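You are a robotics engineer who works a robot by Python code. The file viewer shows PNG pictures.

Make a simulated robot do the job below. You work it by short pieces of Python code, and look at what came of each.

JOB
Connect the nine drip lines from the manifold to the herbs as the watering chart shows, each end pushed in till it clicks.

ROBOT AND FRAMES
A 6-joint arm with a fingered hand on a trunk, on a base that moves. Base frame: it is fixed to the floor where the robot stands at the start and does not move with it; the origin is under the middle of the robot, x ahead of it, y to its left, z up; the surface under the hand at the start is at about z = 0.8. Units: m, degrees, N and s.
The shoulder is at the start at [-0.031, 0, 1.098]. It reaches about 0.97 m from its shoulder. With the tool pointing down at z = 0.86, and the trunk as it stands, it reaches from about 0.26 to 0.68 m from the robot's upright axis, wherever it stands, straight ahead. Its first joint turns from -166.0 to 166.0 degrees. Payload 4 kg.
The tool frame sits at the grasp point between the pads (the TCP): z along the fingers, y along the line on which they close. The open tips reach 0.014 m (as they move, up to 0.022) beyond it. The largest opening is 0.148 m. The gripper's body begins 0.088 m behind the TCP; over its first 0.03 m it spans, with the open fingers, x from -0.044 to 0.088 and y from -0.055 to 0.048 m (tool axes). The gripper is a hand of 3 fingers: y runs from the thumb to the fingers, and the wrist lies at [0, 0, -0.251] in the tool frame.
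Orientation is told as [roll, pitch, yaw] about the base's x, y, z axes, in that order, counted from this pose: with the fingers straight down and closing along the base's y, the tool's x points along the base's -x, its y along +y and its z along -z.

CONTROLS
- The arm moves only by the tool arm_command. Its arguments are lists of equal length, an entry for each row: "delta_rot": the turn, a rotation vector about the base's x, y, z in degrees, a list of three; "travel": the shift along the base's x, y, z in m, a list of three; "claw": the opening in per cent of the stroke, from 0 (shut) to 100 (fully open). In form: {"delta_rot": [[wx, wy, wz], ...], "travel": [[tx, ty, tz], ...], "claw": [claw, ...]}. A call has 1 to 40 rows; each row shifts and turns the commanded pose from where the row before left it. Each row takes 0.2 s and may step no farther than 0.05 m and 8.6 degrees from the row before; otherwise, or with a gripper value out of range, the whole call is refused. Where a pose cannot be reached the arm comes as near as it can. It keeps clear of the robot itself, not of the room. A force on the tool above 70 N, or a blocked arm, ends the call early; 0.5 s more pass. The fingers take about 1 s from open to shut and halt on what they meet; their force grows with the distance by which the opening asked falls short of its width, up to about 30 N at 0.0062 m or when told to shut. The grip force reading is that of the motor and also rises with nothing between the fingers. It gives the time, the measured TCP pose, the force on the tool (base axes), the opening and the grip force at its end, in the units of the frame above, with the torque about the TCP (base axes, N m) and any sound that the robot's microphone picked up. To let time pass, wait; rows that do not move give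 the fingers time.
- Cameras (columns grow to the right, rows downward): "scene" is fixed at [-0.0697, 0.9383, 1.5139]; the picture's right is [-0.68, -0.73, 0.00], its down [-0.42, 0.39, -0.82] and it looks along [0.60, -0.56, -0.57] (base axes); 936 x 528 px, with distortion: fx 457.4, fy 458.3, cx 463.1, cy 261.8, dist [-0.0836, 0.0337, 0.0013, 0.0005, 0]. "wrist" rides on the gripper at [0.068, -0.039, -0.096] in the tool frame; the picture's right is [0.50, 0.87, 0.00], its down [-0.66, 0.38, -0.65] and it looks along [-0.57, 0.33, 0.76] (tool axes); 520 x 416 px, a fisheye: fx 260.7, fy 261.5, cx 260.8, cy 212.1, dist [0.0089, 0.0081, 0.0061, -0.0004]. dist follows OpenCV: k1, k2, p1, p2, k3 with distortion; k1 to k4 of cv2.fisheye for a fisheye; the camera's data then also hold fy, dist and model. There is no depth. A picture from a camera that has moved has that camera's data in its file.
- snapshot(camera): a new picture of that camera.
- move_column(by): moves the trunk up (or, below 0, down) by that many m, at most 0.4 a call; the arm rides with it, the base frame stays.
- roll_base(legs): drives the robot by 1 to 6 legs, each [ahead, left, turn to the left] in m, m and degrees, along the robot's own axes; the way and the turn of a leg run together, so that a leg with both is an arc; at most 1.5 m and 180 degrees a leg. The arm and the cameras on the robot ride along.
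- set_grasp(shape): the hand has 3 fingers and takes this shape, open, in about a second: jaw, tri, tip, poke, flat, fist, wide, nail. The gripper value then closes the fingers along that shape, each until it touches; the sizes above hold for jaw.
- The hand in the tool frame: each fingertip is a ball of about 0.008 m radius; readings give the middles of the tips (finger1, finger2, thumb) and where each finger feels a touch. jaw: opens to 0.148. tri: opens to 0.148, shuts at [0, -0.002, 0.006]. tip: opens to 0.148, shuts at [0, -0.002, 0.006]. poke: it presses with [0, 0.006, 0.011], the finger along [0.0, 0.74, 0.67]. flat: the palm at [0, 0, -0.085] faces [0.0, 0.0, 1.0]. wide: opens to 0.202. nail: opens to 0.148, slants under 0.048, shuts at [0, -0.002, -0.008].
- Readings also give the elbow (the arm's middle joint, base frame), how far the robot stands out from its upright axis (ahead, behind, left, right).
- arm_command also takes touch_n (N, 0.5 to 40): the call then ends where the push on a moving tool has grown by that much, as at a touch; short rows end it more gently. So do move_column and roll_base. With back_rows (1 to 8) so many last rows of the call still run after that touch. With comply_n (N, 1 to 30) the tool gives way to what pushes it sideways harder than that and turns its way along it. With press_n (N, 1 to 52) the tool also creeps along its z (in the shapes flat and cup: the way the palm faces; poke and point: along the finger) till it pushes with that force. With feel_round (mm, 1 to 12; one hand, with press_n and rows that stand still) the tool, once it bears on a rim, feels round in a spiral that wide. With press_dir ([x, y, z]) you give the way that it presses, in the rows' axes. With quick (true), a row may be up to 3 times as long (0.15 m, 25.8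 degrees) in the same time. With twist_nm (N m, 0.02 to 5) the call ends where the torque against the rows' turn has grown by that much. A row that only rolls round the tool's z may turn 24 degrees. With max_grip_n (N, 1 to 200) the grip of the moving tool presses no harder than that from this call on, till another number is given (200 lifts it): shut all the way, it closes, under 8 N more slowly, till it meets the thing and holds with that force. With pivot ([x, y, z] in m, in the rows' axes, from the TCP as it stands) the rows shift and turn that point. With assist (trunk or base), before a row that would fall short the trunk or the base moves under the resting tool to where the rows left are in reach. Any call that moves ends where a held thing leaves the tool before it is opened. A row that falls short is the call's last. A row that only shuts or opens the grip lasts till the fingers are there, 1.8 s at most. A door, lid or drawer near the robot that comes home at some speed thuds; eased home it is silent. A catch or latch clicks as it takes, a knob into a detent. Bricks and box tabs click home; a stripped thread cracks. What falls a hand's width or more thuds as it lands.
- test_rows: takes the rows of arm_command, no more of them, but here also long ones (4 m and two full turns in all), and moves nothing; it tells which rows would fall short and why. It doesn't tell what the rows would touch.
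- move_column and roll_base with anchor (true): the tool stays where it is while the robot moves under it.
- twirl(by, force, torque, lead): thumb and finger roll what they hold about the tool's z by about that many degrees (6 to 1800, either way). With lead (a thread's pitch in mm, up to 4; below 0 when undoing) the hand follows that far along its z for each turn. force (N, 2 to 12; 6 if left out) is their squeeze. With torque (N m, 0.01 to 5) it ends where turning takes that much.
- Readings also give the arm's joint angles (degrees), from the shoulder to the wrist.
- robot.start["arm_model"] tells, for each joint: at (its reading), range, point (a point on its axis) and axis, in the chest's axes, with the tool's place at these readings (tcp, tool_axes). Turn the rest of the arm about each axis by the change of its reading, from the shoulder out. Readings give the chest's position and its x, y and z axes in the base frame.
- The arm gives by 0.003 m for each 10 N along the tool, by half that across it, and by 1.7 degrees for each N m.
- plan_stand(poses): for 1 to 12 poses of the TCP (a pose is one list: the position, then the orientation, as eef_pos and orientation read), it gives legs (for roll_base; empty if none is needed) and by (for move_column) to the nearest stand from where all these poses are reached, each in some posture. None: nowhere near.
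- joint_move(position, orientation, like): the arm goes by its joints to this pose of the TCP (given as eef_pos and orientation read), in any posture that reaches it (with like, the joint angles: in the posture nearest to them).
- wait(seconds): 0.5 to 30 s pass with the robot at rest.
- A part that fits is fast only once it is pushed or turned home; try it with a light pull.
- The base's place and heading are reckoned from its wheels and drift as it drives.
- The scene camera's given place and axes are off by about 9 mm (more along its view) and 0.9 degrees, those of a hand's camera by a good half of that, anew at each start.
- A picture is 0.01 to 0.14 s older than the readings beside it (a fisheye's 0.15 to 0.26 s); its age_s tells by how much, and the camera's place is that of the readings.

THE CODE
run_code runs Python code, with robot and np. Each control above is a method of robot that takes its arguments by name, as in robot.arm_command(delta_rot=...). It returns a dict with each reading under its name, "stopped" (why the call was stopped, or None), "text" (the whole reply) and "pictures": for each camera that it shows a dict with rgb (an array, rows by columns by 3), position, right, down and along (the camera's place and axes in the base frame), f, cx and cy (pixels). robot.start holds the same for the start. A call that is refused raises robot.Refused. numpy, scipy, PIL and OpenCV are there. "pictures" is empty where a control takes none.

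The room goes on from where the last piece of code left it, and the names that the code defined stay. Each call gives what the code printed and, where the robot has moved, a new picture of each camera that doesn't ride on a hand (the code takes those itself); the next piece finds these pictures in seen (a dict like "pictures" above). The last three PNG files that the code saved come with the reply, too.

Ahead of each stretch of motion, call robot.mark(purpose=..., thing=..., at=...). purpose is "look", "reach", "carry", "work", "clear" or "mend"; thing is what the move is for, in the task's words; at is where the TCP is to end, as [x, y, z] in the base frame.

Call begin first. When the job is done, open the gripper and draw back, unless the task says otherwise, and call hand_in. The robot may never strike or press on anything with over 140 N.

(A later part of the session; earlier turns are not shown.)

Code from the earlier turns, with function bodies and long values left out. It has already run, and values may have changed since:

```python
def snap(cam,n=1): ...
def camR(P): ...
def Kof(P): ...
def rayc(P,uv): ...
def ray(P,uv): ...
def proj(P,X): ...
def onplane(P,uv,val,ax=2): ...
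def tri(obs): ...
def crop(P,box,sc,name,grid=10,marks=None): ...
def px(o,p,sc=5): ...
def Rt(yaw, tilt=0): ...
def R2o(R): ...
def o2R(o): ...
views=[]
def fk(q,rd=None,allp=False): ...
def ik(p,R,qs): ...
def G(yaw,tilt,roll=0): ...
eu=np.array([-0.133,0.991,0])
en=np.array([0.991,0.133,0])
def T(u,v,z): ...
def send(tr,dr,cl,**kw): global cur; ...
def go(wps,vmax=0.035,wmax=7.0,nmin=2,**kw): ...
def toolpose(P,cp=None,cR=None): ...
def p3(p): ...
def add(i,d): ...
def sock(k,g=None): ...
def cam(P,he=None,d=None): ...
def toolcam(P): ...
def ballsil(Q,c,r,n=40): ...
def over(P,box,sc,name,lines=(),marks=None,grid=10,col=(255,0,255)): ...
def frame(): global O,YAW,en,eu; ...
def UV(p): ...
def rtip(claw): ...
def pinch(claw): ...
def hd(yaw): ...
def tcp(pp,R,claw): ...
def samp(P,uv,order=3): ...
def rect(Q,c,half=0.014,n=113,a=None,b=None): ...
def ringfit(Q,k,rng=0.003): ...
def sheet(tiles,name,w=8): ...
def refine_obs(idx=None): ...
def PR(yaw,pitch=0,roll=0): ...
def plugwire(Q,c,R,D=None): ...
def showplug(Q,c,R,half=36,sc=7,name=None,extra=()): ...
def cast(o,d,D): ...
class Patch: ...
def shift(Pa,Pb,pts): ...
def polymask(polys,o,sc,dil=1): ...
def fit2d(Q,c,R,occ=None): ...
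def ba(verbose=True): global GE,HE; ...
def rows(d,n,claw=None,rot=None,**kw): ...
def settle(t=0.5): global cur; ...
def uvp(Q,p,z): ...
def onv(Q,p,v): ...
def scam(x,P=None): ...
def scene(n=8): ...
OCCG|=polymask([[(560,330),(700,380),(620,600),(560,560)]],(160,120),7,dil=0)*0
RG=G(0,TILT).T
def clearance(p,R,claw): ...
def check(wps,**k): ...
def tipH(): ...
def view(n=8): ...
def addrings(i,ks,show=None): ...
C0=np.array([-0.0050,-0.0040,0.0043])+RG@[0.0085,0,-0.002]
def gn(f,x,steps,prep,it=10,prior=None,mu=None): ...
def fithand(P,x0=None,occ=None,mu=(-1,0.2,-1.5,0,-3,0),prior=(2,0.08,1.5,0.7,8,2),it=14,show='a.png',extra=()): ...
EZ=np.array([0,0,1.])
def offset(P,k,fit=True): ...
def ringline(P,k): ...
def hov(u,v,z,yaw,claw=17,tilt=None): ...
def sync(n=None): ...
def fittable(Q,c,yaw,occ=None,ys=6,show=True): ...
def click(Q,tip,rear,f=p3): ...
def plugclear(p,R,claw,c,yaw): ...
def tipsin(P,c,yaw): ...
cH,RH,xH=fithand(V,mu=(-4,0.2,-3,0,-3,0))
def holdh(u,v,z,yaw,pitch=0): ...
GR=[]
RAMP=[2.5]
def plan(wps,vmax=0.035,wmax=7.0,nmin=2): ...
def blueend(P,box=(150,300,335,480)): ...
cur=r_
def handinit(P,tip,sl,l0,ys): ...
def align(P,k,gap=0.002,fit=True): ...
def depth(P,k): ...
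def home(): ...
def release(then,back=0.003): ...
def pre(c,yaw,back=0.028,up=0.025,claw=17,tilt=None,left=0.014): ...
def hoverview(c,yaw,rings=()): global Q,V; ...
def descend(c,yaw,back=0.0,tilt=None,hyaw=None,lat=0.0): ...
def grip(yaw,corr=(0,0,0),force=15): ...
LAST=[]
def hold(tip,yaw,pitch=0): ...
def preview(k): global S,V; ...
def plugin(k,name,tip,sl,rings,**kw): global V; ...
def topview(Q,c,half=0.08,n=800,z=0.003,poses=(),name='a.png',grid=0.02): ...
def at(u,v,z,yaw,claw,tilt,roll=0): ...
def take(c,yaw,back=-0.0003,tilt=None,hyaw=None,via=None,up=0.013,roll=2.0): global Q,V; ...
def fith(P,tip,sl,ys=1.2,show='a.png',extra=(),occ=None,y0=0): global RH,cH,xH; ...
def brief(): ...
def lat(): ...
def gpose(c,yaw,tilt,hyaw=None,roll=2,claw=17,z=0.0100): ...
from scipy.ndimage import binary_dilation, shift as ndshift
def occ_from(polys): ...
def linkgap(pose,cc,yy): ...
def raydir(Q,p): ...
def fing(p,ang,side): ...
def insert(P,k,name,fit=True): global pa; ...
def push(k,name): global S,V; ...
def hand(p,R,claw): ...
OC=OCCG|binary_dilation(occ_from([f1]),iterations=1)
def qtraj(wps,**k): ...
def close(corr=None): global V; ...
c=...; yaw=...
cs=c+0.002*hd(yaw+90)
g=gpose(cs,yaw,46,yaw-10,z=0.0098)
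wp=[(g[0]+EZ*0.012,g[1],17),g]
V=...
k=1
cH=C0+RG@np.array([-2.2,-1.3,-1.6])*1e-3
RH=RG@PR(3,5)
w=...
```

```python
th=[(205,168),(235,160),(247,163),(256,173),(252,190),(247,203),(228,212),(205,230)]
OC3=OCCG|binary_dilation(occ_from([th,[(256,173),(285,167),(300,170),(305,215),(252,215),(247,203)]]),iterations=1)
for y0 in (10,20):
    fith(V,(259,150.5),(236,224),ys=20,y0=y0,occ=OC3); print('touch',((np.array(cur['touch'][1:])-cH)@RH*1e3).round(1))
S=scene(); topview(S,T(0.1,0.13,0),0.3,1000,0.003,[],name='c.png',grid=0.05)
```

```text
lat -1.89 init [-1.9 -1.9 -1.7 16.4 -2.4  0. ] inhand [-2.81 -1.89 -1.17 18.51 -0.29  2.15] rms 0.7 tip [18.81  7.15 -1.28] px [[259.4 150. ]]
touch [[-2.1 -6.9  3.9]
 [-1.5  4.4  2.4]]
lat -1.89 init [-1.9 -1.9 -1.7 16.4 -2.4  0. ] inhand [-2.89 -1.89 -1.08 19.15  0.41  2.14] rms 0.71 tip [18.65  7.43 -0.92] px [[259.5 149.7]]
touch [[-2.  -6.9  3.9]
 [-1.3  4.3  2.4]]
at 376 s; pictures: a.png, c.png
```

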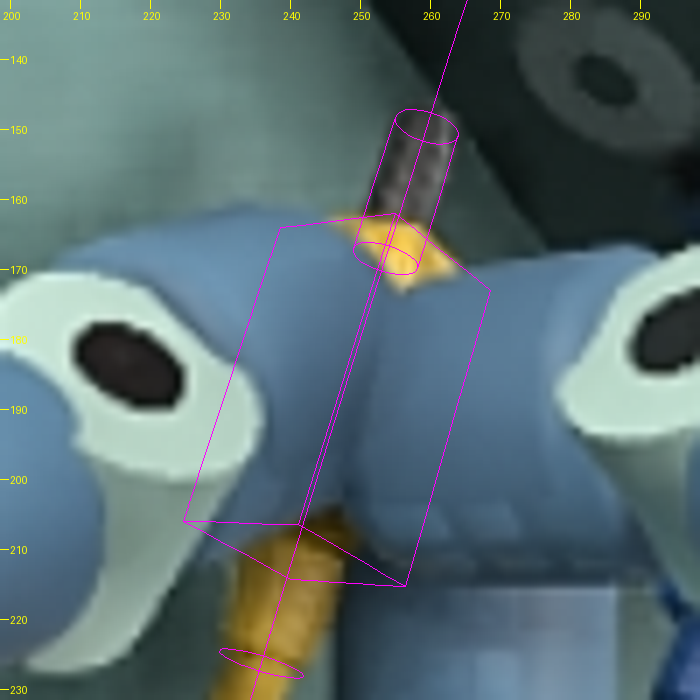

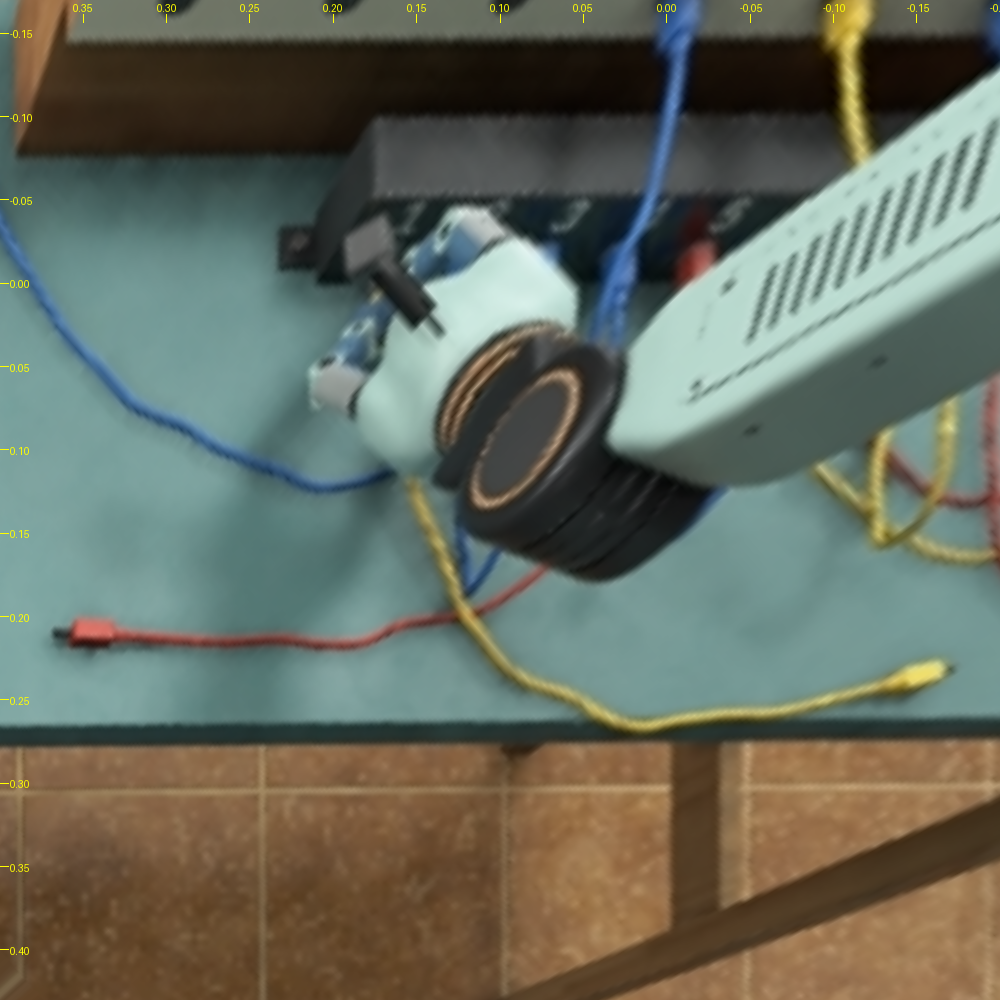

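```python
sync()
w=[holdh(0.215,0.043,0.026,10,-4),holdh(0.243,0.04,0.016,16,-6)]
robot.mark(purpose='mend',thing='yellow drip line for outlet 1',at=holdh(0.243,0.04,0.008,16,-6)[0].tolist())
RAMP[0]=2
if check(w+[holdh(0.243,0.04,0.0075,16,-6)],vmax=0.02):
    tr,dr,cl,_,_=plan(w,0.02); tr=np.r_[tr,[[0,0,-0.003],[0,0,-0.003],[0,0,-0.002]]]; dr=np.r_[dr,np.zeros((3,3))]
    send(tr,dr,np.zeros(len(tr))); brief(); V=view(2); crop(V,(200,130,300,230),8,'b.png',10)
```

```text
rows 5 ok True min [-28.  41.   0. 115.  28. -45.  46.] max [-26.  44.   0. 118.  39. -41.  48.] step 4.0 {'manifold': 28, 'table': 4}
t 377.6 eef [0.5505, 0.627, 0.821] err mm [ 1.1 -0.4  2.5] F [-0.8, -0.2, 3.1] M [-0.04, 0.01, 0.02] open 0.0117 gf 15.1 
 tips [[0.0017, 0.0004, 0.0005], [-0.0058, 0.0096, 0.0039], [-0.0006, -0.0086, 0.0036]] q [-28.2, 43.8, 0.0, 114.9, 28.4, -41.6, 47.0] ['touch: [[-0.0002, -0.0012, 0.0057], [-0.0061, 0.0044, 0.0099], [-0.002, -0.0052, 0.0065]]', "joints allow a turn about the tool's z of: [120.0, -220.0]"]
at 378 s; pictures: scene, b.png
```

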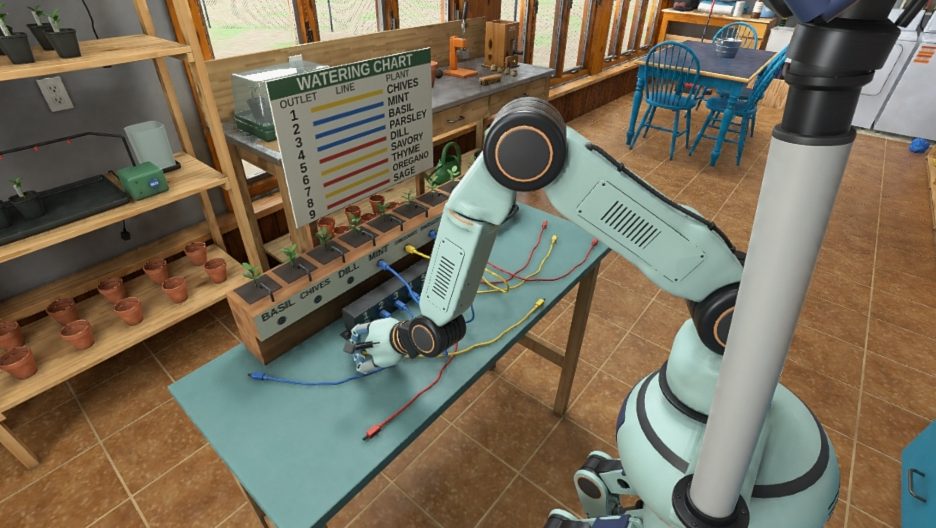

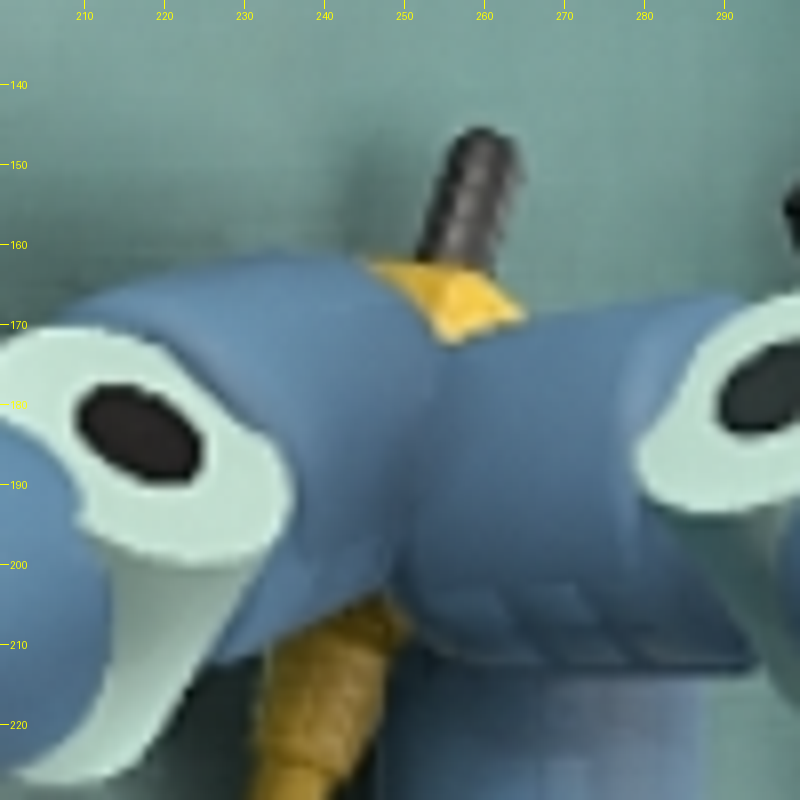

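```python
send([EZ*0.003,EZ*0.002,EZ*0.001],[[0,0,0],[0,0,4],[0,0,4]],[12,18,18]); brief(); settle(); V=view(); Q=cam(V); GR.clear()
crop(V,(150,100,350,300),5,'b.png',10); topview(Q,T(0.23,0.05,0),0.08,800,0.003,[],name='a.png',grid=0.01)
```

```text
t 378.7 eef [0.5509, 0.6262, 0.8261] err mm [ 1.5 -1.2  1.6] F [-1.2, 1.1, -0.3] M [-0.03, 0.0, 0.03] open 0.0269 gf 0.0 
 tips [[0.0189, 0.0107, 0.006], [-0.0185, 0.0107, 0.0062], [0.0001, -0.0226, 0.0064]] q [-24.7, 42.3, 0.0, 116.7, 14.5, -40.2, 50.9] ["joints allow a turn about the tool's z of: [120.0, -220.0]"]
t 379.2 eef [0.5508, 0.6263, 0.8261] err mm [ 1.4 -1.1  1.6] F [0.4, 0.1, 0.4] M [0.03, 0.01, 0.01] open 0.027 gf 0.0 
 tips [[0.0189, 0.0107, 0.006], [-0.0185, 0.0107, 0.0062], [0.0001, -0.0226, 0.0064]] q [-24.7, 42.3, 0.0, 116.7, 14.5, -40.2, 51.0] ['mean force: [0.0, -0.06, -0.14]']
at 379 s; pictures: scene, b.png, a.png
```

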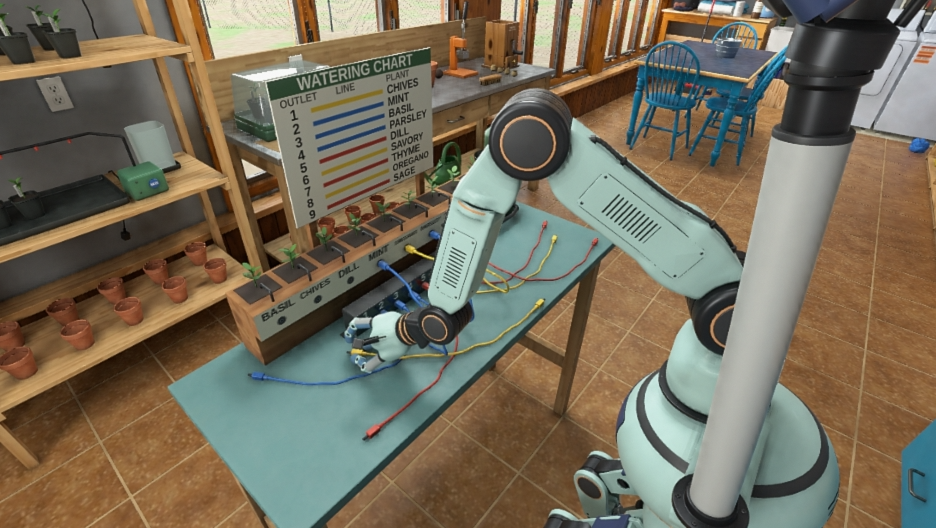

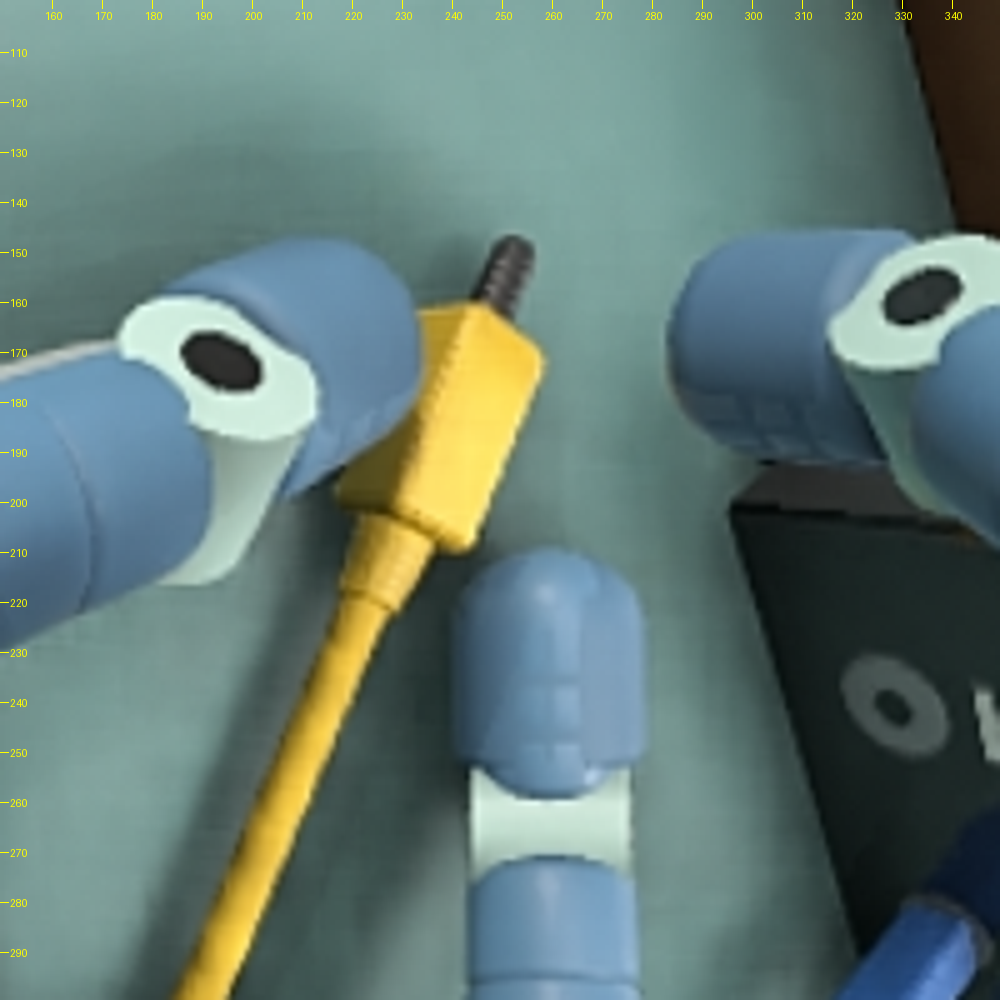

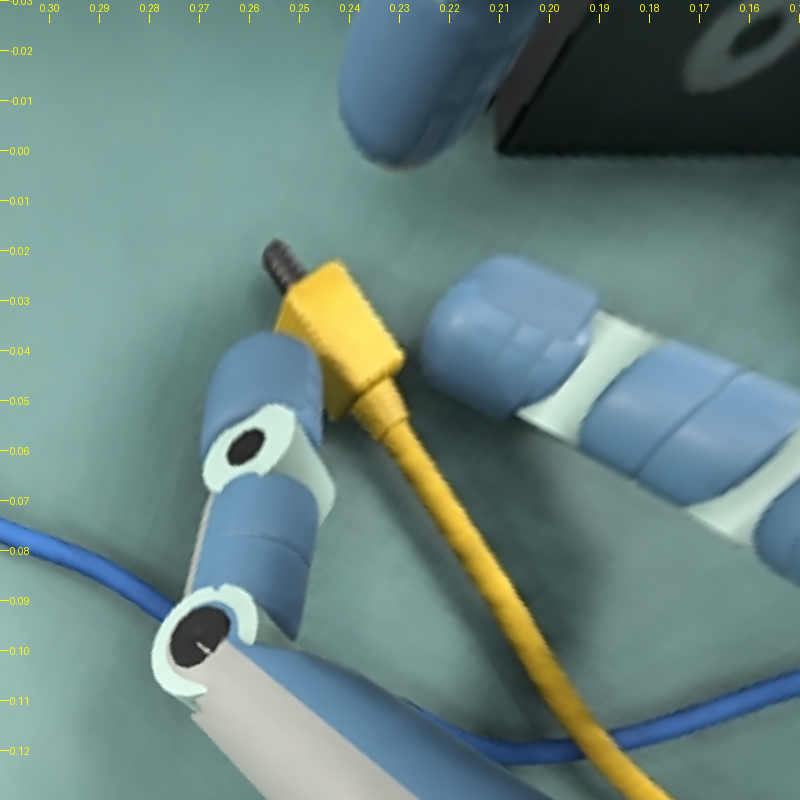

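```python
c,yaw=click(Q,(515,248),(368,603),lambda p:px((150,100),p,5)); c,yaw,t=fittable(Q,c,yaw,ys=2); t.save('a.png')
RAMP[0]=2
ok=take(c,yaw,tilt=51,up=0.004); print(ok,LAST)
```

```text
plug uv [0.2437 0.0407 0.0057] yaw 41.8 dx [ 0.18 -0.29  0.54] rms 0.86
rows 6 ok True min [-25.  42.   0. 115. -23. -40.  51.] max [-16.  42.   0. 117.  14. -37.  67.] step 9.0 {'table': 4}
t 381.2 eef [0.5528, 0.6266, 0.8222] err mm [ 0.2 -1.1  0.7] F [1.3, 0.0, 0.3] M [0.01, 0.02, 0.01] open 0.0247 gf 0.1 
 tips [[0.018, 0.0114, 0.006], [-0.0181, 0.011, 0.0056], [0.0005, -0.0207, 0.0059]] q [-16.0, 42.4, 0.0, 114.7, -23.0, -36.7, 66.9] ['mean force: [0.65, 0.28, -0.02]']
plug uv [0.2424 0.0404 0.0057] yaw 41.1 dx [ 0.41 -1.22 -0.63] rms 0.86
tips in plug frame [[13.3, -1.7, 28.9], [-6.7, -18.7, 4.1], [-6.6, 18.0, 5.4]] mid [-6.7 -0.3  4.7]
t 382.6 eef [0.5536, 0.628, 0.8187] err mm [ 0.9 -0.3  1. ] F [-0.3, 0.1, 0.6] M [-0.03, 0.02, -0.03] open 0.0168 gf 11.1 
 tips [[0.0043, 0.0015, -0.0003], [-0.0104, 0.0077, 0.0039], [0.0007, -0.0128, 0.0042]] q [-15.9, 43.0, 0.0, 114.4, -22.9, -37.1, 66.7] ['mean force: [0.21, 0.08, 0.26]', 'touch: [[-0.0014, 0.0036, 0.009], [-0.0071, 0.0024, 0.0038], [-0.0019, -0.0084, 0.0041]]', "joints allow a turn about the tool's z of: [100.0, -240.0]"]
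tips in grip frame [[-6.7, -0.1, 13.6], [-8.2, -12.8, 3.2], [-8.3, 10.5, 2.5]] side tips height difference 0.7
True [array([0.5562, 0.6299, 0.8057]), np.float64(41.147350517367954), array([ 0.461 ,  0.3213, -1.8478])]
at 383 s; pictures: scene, a.png, c.png, b.png
```

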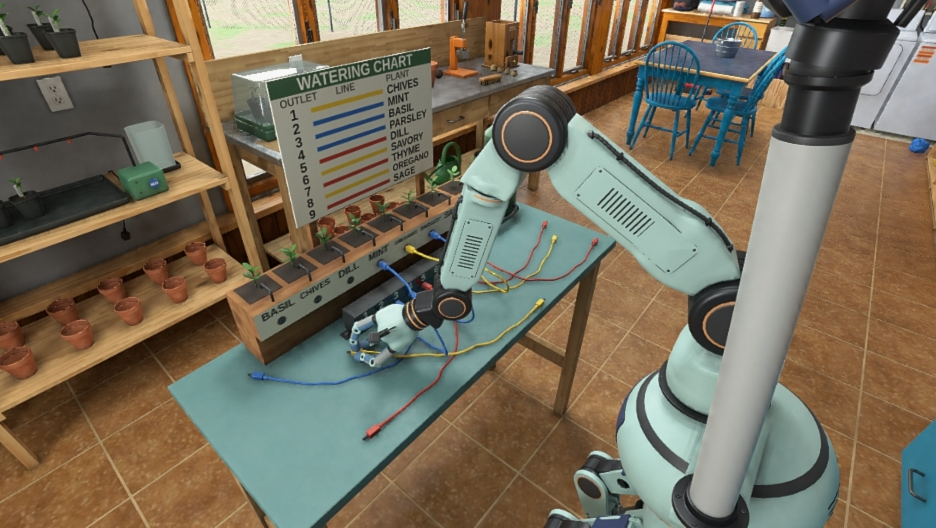

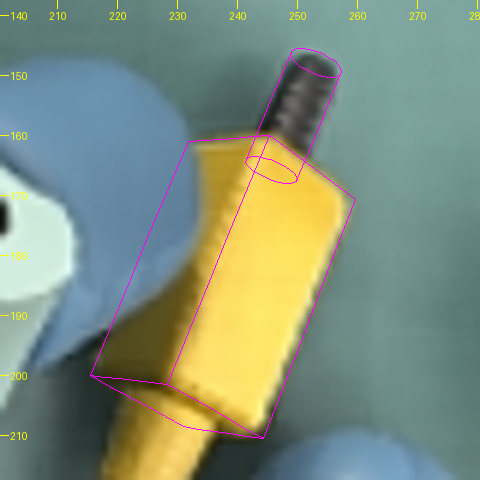

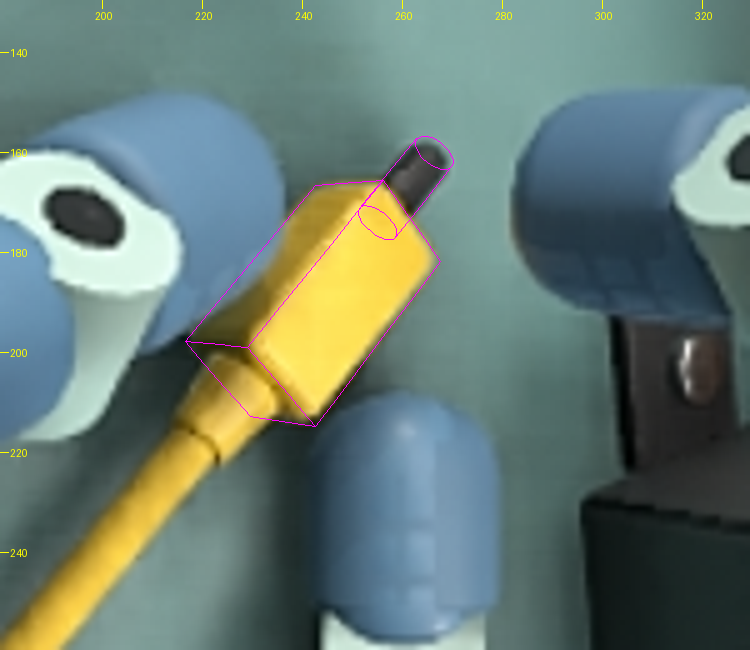

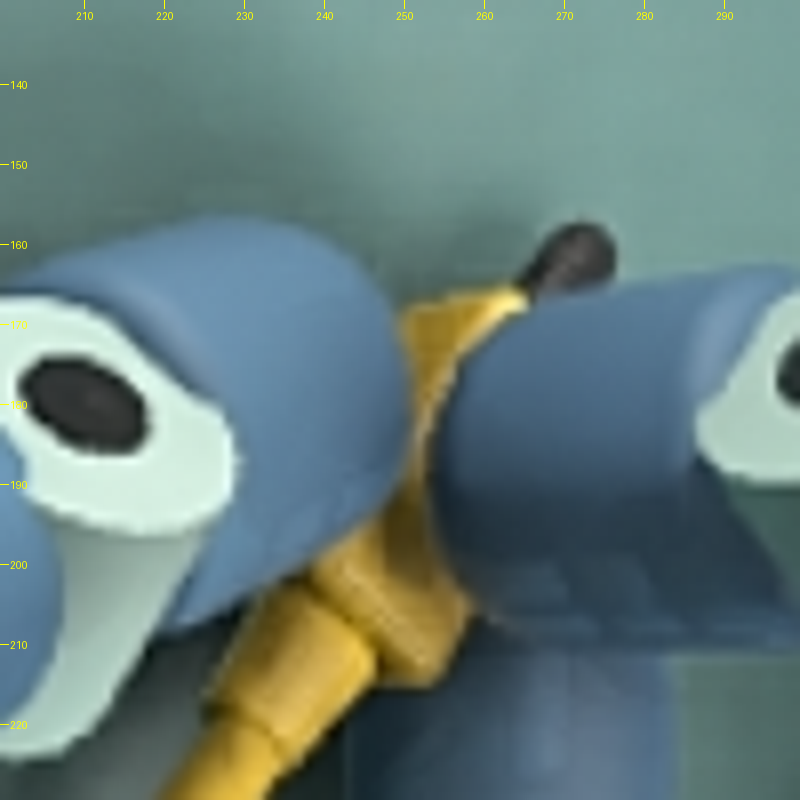

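```python
fith(V,(272,161),(230,221.5),ys=3,occ=OC); print('tips',((np.array(cur['fingertips'])-cH)@RH*1e3).round(1)); sync()
k=1; cH=C0+RG@np.array([-2.8,-1.1,-0.6])*1e-3; RH=RG@PR(-0.5,2.5)
w=[holdh(0.238,0.04,0.022,36,-5),holdh(0.2,0.04,0.026,16,-3),hold(sock(1)-0.012*en,YAW)]
RAMP[0]=2
if check(w,vmax=0.02):
    robot.mark(purpose='carry',thing='yellow drip line for outlet 1',at=w[-1][0].tolist())
    go(w,vmax=0.02); RAMP[0]=2.5; GR.append((cur['fingertips'],cur.get('touch'))); preview(k); GR.append((cur['fingertips'],cur.get('touch')))
```

```text
lat -0.8 init [-3.5 -0.8  1.5 -0.9  1.3  0. ] inhand [-3.6  -0.8   1.77 -0.95  1.98 -1.64] rms 0.6 tip [19.19 -1.26  2.56] px [[273.  160.6]]
tips [[ -2.7   0.4  11.9]
 [ -4.4 -12.1   1.2]
 [ -4.9  11.2   1.2]]
rows 7 ok True min [-25.  41.   0. 114. -23. -48.  49.] max [-16.  43.   0. 121.  32. -37.  67.] step 11.0 {'manifold': 25, 'table': 3}
t 384.5 eef [0.5648, 0.5685, 0.832] err mm [ 1.6  0.6 -0.5] F [0.7, -0.4, -0.3] M [0.01, -0.03, 0.02] open 0.0145 gf 10.9 
 tips [[0.0028, 0.0029, 0.0007], [-0.0103, 0.007, 0.0037], [0.0001, -0.0131, 0.0056]] q [-24.9, 42.6, 0.0, 118.4, 32.2, -47.4, 49.1] ['touch: [[-0.0009, 0.0003, 0.006], [-0.0073, 0.0024, 0.004], [-0.0034, -0.0082, 0.0052]]', "joints allow a turn about the tool's z of: [120.0, -220.0]"]
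t 385.0 eef [0.5648, 0.5688, 0.832] err mm [ 1.6  0.9 -0.5] F [0.3, 0.0, 0.0] M [0.02, 0.0, 0.0] open 0.0151 gf 13.3 
 tips [[0.0028, 0.0029, 0.0007], [-0.0103, 0.007, 0.0037], [0.0001, -0.0131, 0.0056]] q [-24.9, 42.6, 0.0, 118.3, 32.3, -47.5, 49.1] ['mean force: [-0.17, -0.13, -0.01]', 'touch: [[-0.0028, 0.0029, 0.0055], [-0.0073, 0.0027, 0.0041], [-0.0033, -0.0084, 0.0042]]']
at 385 s; pictures: scene, b.png, a.png
```

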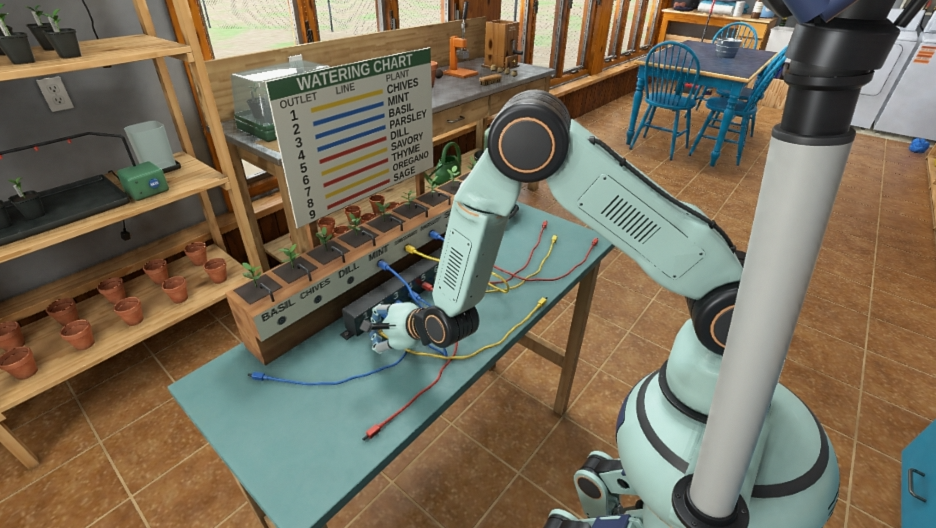

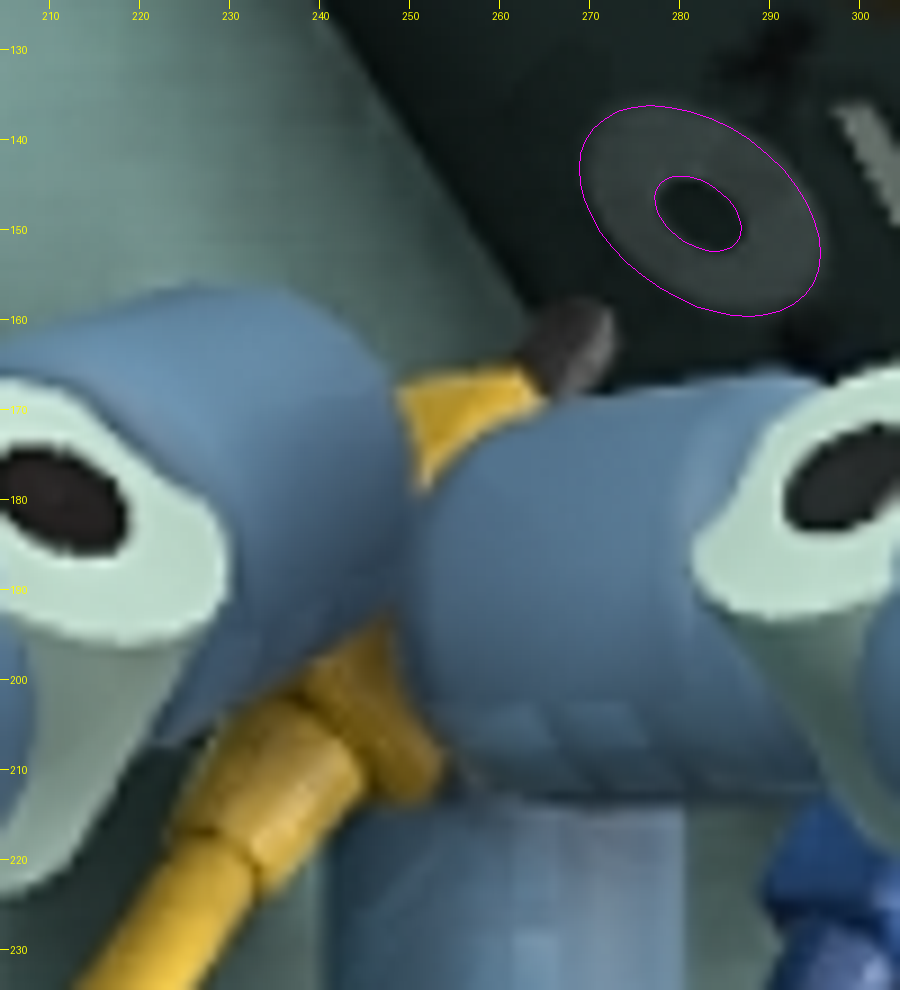

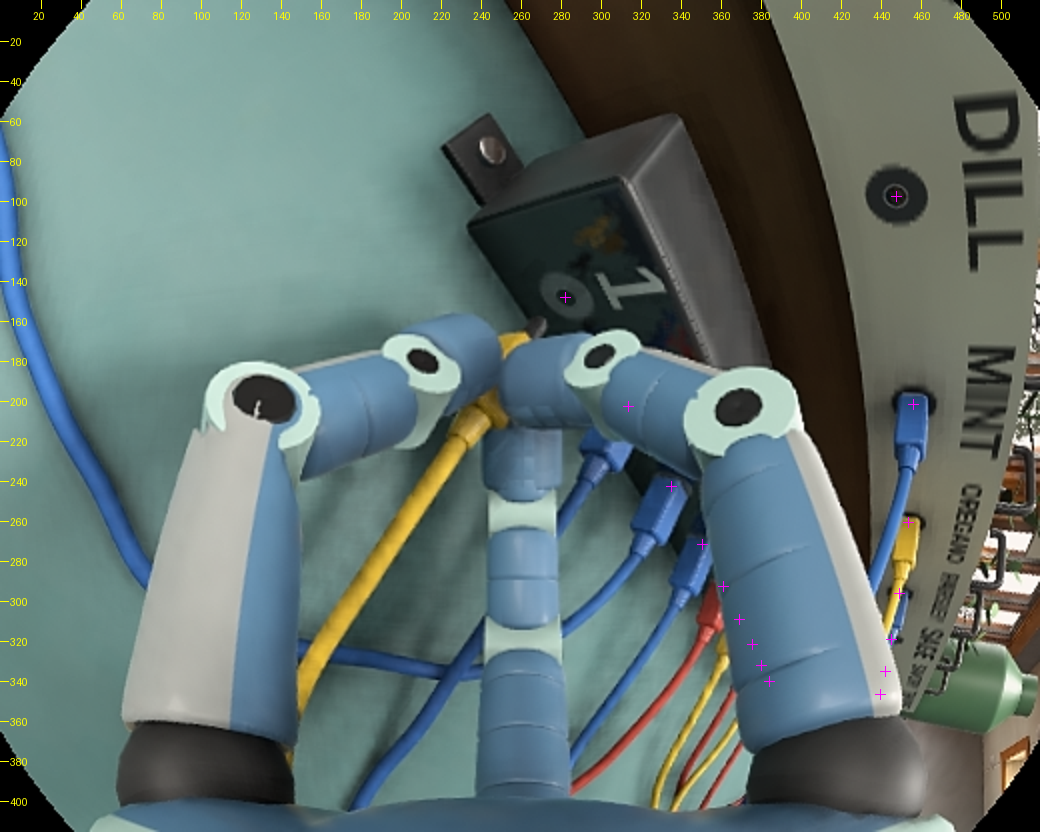

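```python
addrings(len(views)-1,[1,'DILL']); ba(False)
for ys in (1.2,6,2.5):
    fith(V,(268.7,161.5),(229,220.3),ys=ys,extra=ringline(V,k),show='a.png' if ys==2.5 else None); o=offset(V,k)
if abs(o[1])<0.005 and abs(o[2])<0.005 and abs(xH[3])<3: push(1,'yellow drip line into outlet 1')
```

```text
1 [-0.01  0.49]; DILL [-0.03  0.01]; 
lat -1.05 init [-2.9 -1.1 -0.7 -1.3 -0.9  0. ] inhand [-3.09 -1.05 -0.36 -0.51  0.66 -0.48] rms 0.53 tip [19.71 -1.31 -0.1 ] px [[269.7 160.5]]
socket 1 - tip (in,left,up) mm [11.56 -0.98  1.91] ring res [ 0.   -0.01  0.03] plug yaw -0.1 pitch -2.1
lat -1.05 init [-2.9 -1.1 -0.7 -1.6 -1.1  0. ] inhand [-2.83 -1.05 -0.64 -1.52 -0.02 -0.53] rms 0.51 tip [19.96 -1.81 -0.65] px [[269.6 161. ]]
socket 1 - tip (in,left,up) mm [11.33 -0.48  2.47] ring res [ 0.   -0.01  0.03] plug yaw -1.1 pitch -2.7
lat -1.05 init [-2.9 -1.1 -0.7 -1.5 -1.   0. ] inhand [-2.96 -1.05 -0.5  -1.05  0.26 -0.39] rms 0.52 tip [19.83 -1.57 -0.39] px [[269.6 160.7]]
socket 1 - tip (in,left,up) mm [11.45 -0.72  2.21] ring res [ 0.   -0.01  0.03] plug yaw -0.6 pitch -2.4
shift [ 7.6 -0.2  1. ] turn [ 0.3 -2.4  0.6]
left over (left,up) 1.0 -1.5 gap 4.4
t 388.1 eef [0.5747, 0.5686, 0.8314] err mm [0. 0. 0.] F [-1.8, -0.1, 0.1] M [0.02, 0.06, 0.02] open 0.0157 gf 14.4 
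 tips [[0.0018, 0.0005, -0.0011], [-0.0107, 0.0062, 0.0043], [-0.0002, -0.0133, 0.0041]] q [-24.1, 44.1, 0.0, 117.2, 30.0, -49.9, 49.8] ['touch: [[-0.0021, 0.0002, 0.006], [-0.0078, 0.002, 0.0036], [-0.0026, -0.009, 0.0041]]', "joints allow a turn about the tool's z of: [120.0, -220.0]", "stopped in row 7: the force on the tool changed by as much as was asked; the commanded pose now lies on the row's line, as far along as the tool got"]
depth about -0.7
no snap
at 388 s; pictures: scene, a.png, b.png, c.png
```

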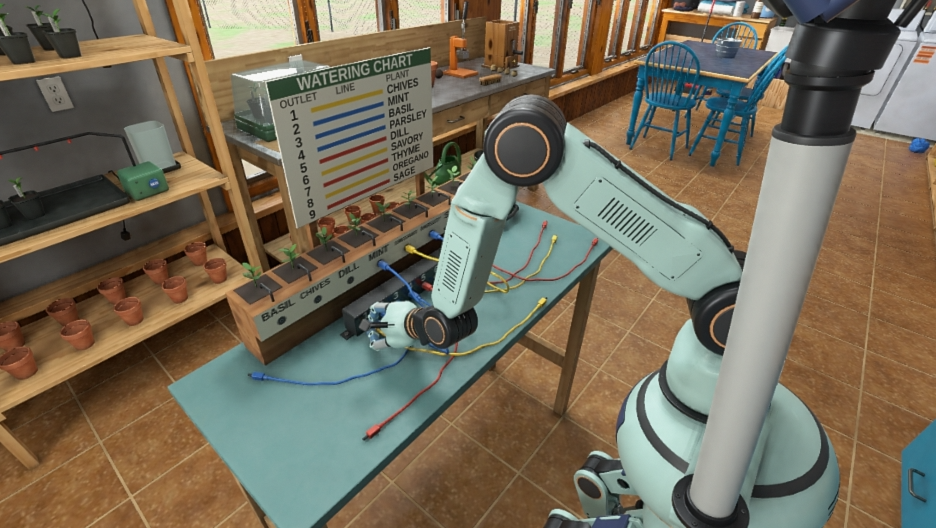

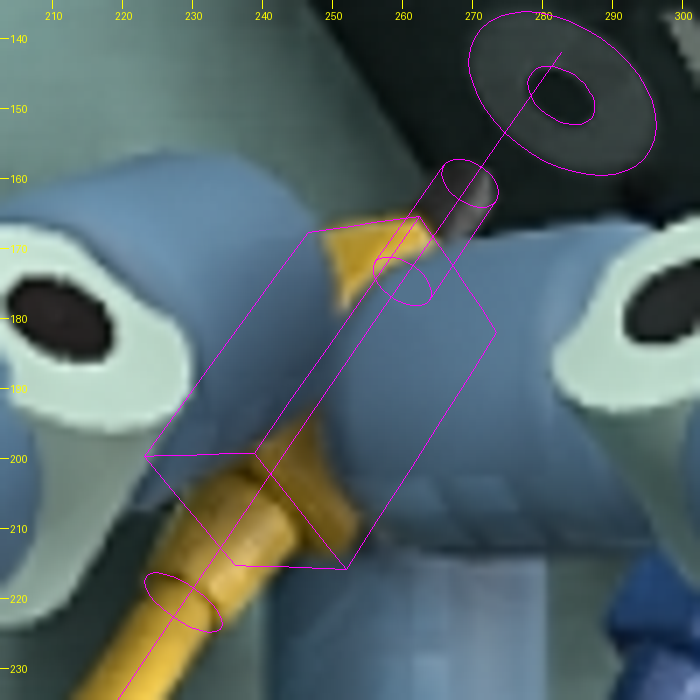

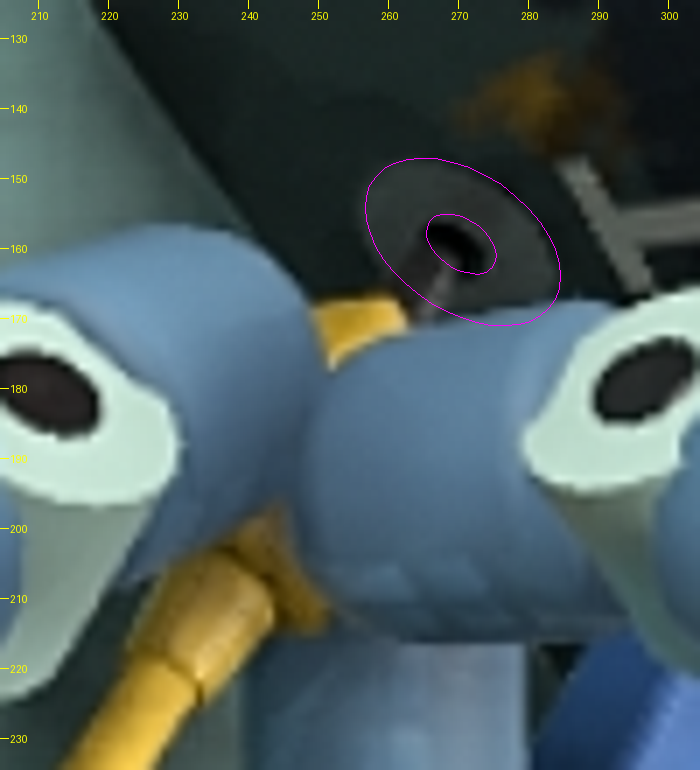

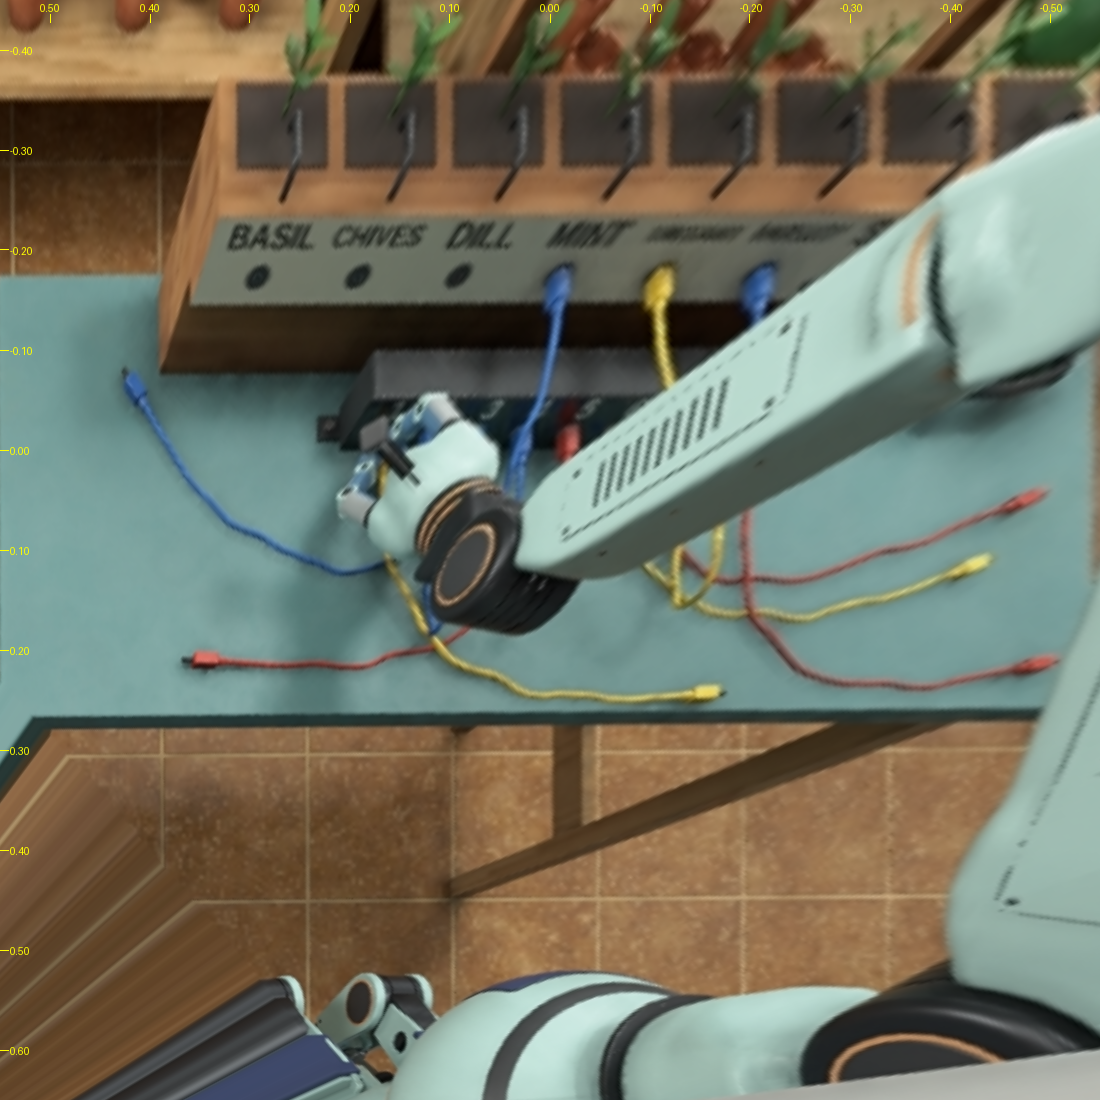

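```python
V=view(); GR.append((cur['fingertips'],cur.get('touch'))); crop(V,(215,135,295,235),9,'b.png',10)
f1=[(252,176),(262,170),(285,167),(300,168),(310,218),(256,217),(249,208),(246,198),(247,186)]
OC4=OCCG|binary_dilation(occ_from([f1]),iterations=1)
fith(V,(265.5,163.3),(228,221),ys=4,occ=OC4,extra=ringline(V,k)); offset(V,k)
def rimoff(V,k):
    Q=cam(V); X=ringfit(Q,k)[2]; d=raydir(Q,proj(toolcam(V),[tipH()])[0]); P=Q['position']+d*((X-Q['position'])@en)/(d@en); o=X-P; print('rim offset',(np.array([o@en,o@eu,o[2]])*1e3).round(2)); return o
o=rimoff(V,k)
```

```text
lat -0.73 init [-3.8 -0.7 -1.2 -2.6 -4.3  0. ] inhand [-3.87 -0.73 -1.1  -2.25 -3.46  1.25] rms 0.41 tip [18.87 -1.8  -2.48] px [[266.2 162.6]]
socket 1 - tip (in,left,up) mm [1.3  1.86 1.84] ring res [-0.12  1.04 -0.92] plug yaw -1.2 pitch -3.7
rim offset [-0.    2.78  3.22]
at 388 s; pictures: b.png, a.png
```

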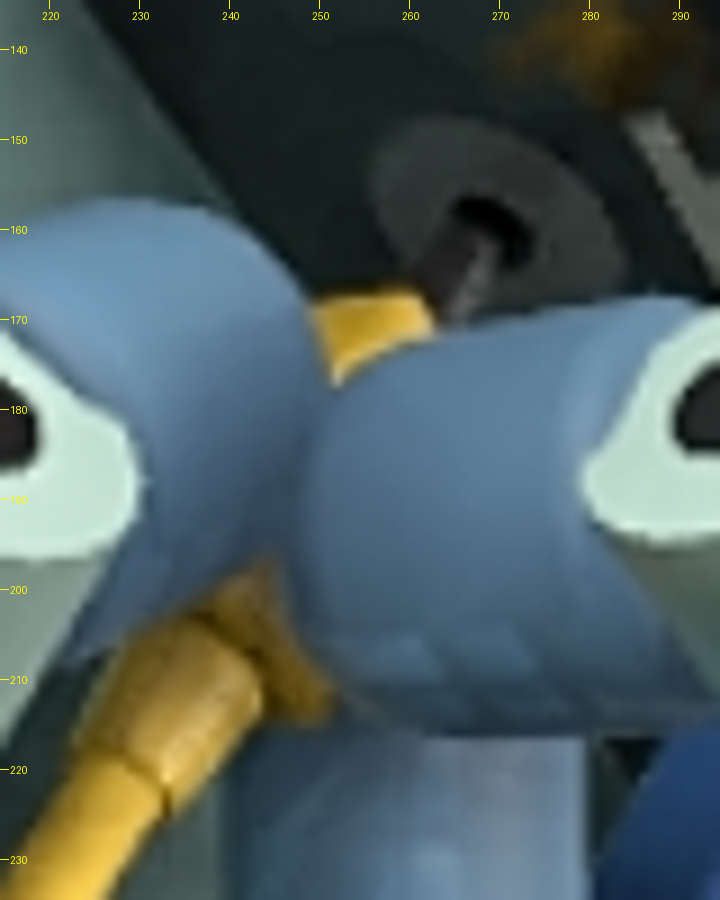

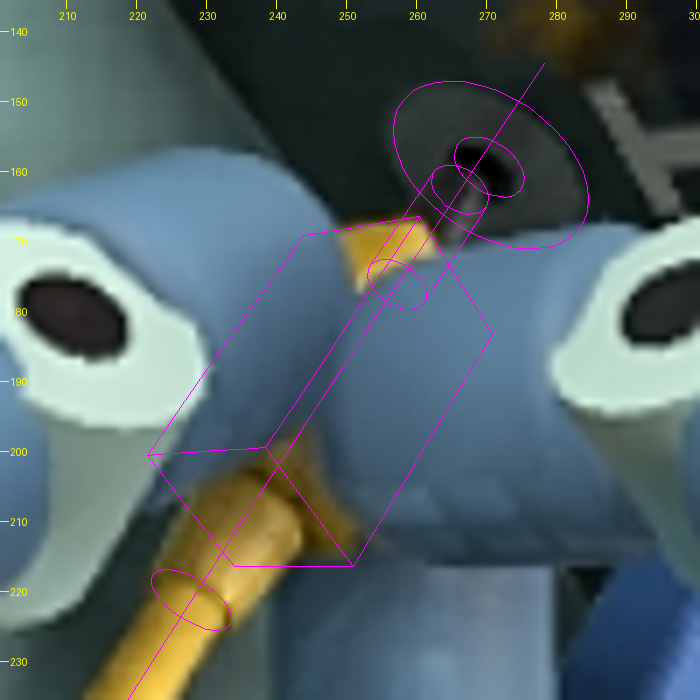

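```python
d,rot=align(V,k,0.0013); dd=d+eu*0.0004+EZ*0.0007; print((dd*1e3).round(1),rot.round(1))
robot.mark(purpose='mend',thing='yellow drip line into outlet 1',at=(np.array(cur['eef_pos'])+dd).tolist())
send([-en*0.002,dd*0.6-en*0.0003,dd*0.4],[np.zeros(3),rot*0.6,rot*0.4],[0,0,0]); brief(); settle(); V=view(); GR.append((cur['fingertips'],cur.get('touch')))
fith(V,(265.8,163),(228,221),ys=4,occ=OC4,extra=ringline(V,k)); o=offset(V,k); crop(V,(215,135,295,235),9,'b.png',10)
```

```text
[-0.9  1.6  0.7] [ 0.4 -3.7  1.2]
t 389.0 eef [0.5739, 0.5695, 0.8313] err mm [ 2.4 -0.4 -0.8] F [-0.4, -0.1, 0.4] M [0.01, -0.01, 0.03] open 0.0153 gf 15.4 
 tips [[0.0018, 0.0005, -0.0011], [-0.0107, 0.0062, 0.0043], [0.0007, -0.0132, 0.0053]] q [-24.1, 45.6, 0.0, 118.2, 26.9, -55.5, 52.1] ['touch: [[-0.0032, 0.0019, 0.006], [-0.0079, 0.002, 0.0041], [-0.002, -0.0088, 0.0034]]', "joints allow a turn about the tool's z of: [120.0, -220.0]"]
t 389.5 eef [0.574, 0.5695, 0.8314] err mm [ 2.5 -0.4 -0.7] F [0.7, -0.4, 0.1] M [0.0, 0.03, 0.02] open 0.0153 gf 14.8 
 tips [[0.0018, 0.0005, -0.0011], [-0.0107, 0.0062, 0.0043], [0.0007, -0.0132, 0.0053]] q [-24.1, 45.7, 0.0, 118.2, 26.9, -55.6, 52.1] ['mean force: [0.07, 0.24, 0.16]', 'touch: [[-0.0029, 0.0012, 0.0054], [-0.0081, 0.002, 0.004], [-0.0021, -0.0088, 0.0034]]']
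lat -0.51 init [-4.  -0.5 -0.9 -2.5 -4.1  0. ] inhand [-3.85 -0.51 -0.9  -2.07 -3.49 -0.7 ] rms 0.47 tip [18.89 -1.5  -2.29] px [[266.2 162.1]]
socket 1 - tip (in,left,up) mm [1.7  3.82 1.84] ring res [-0.54  4.84  1.04] plug yaw 0.4 pitch -0.1
at 389 s; pictures: scene, a.png, b.png
```

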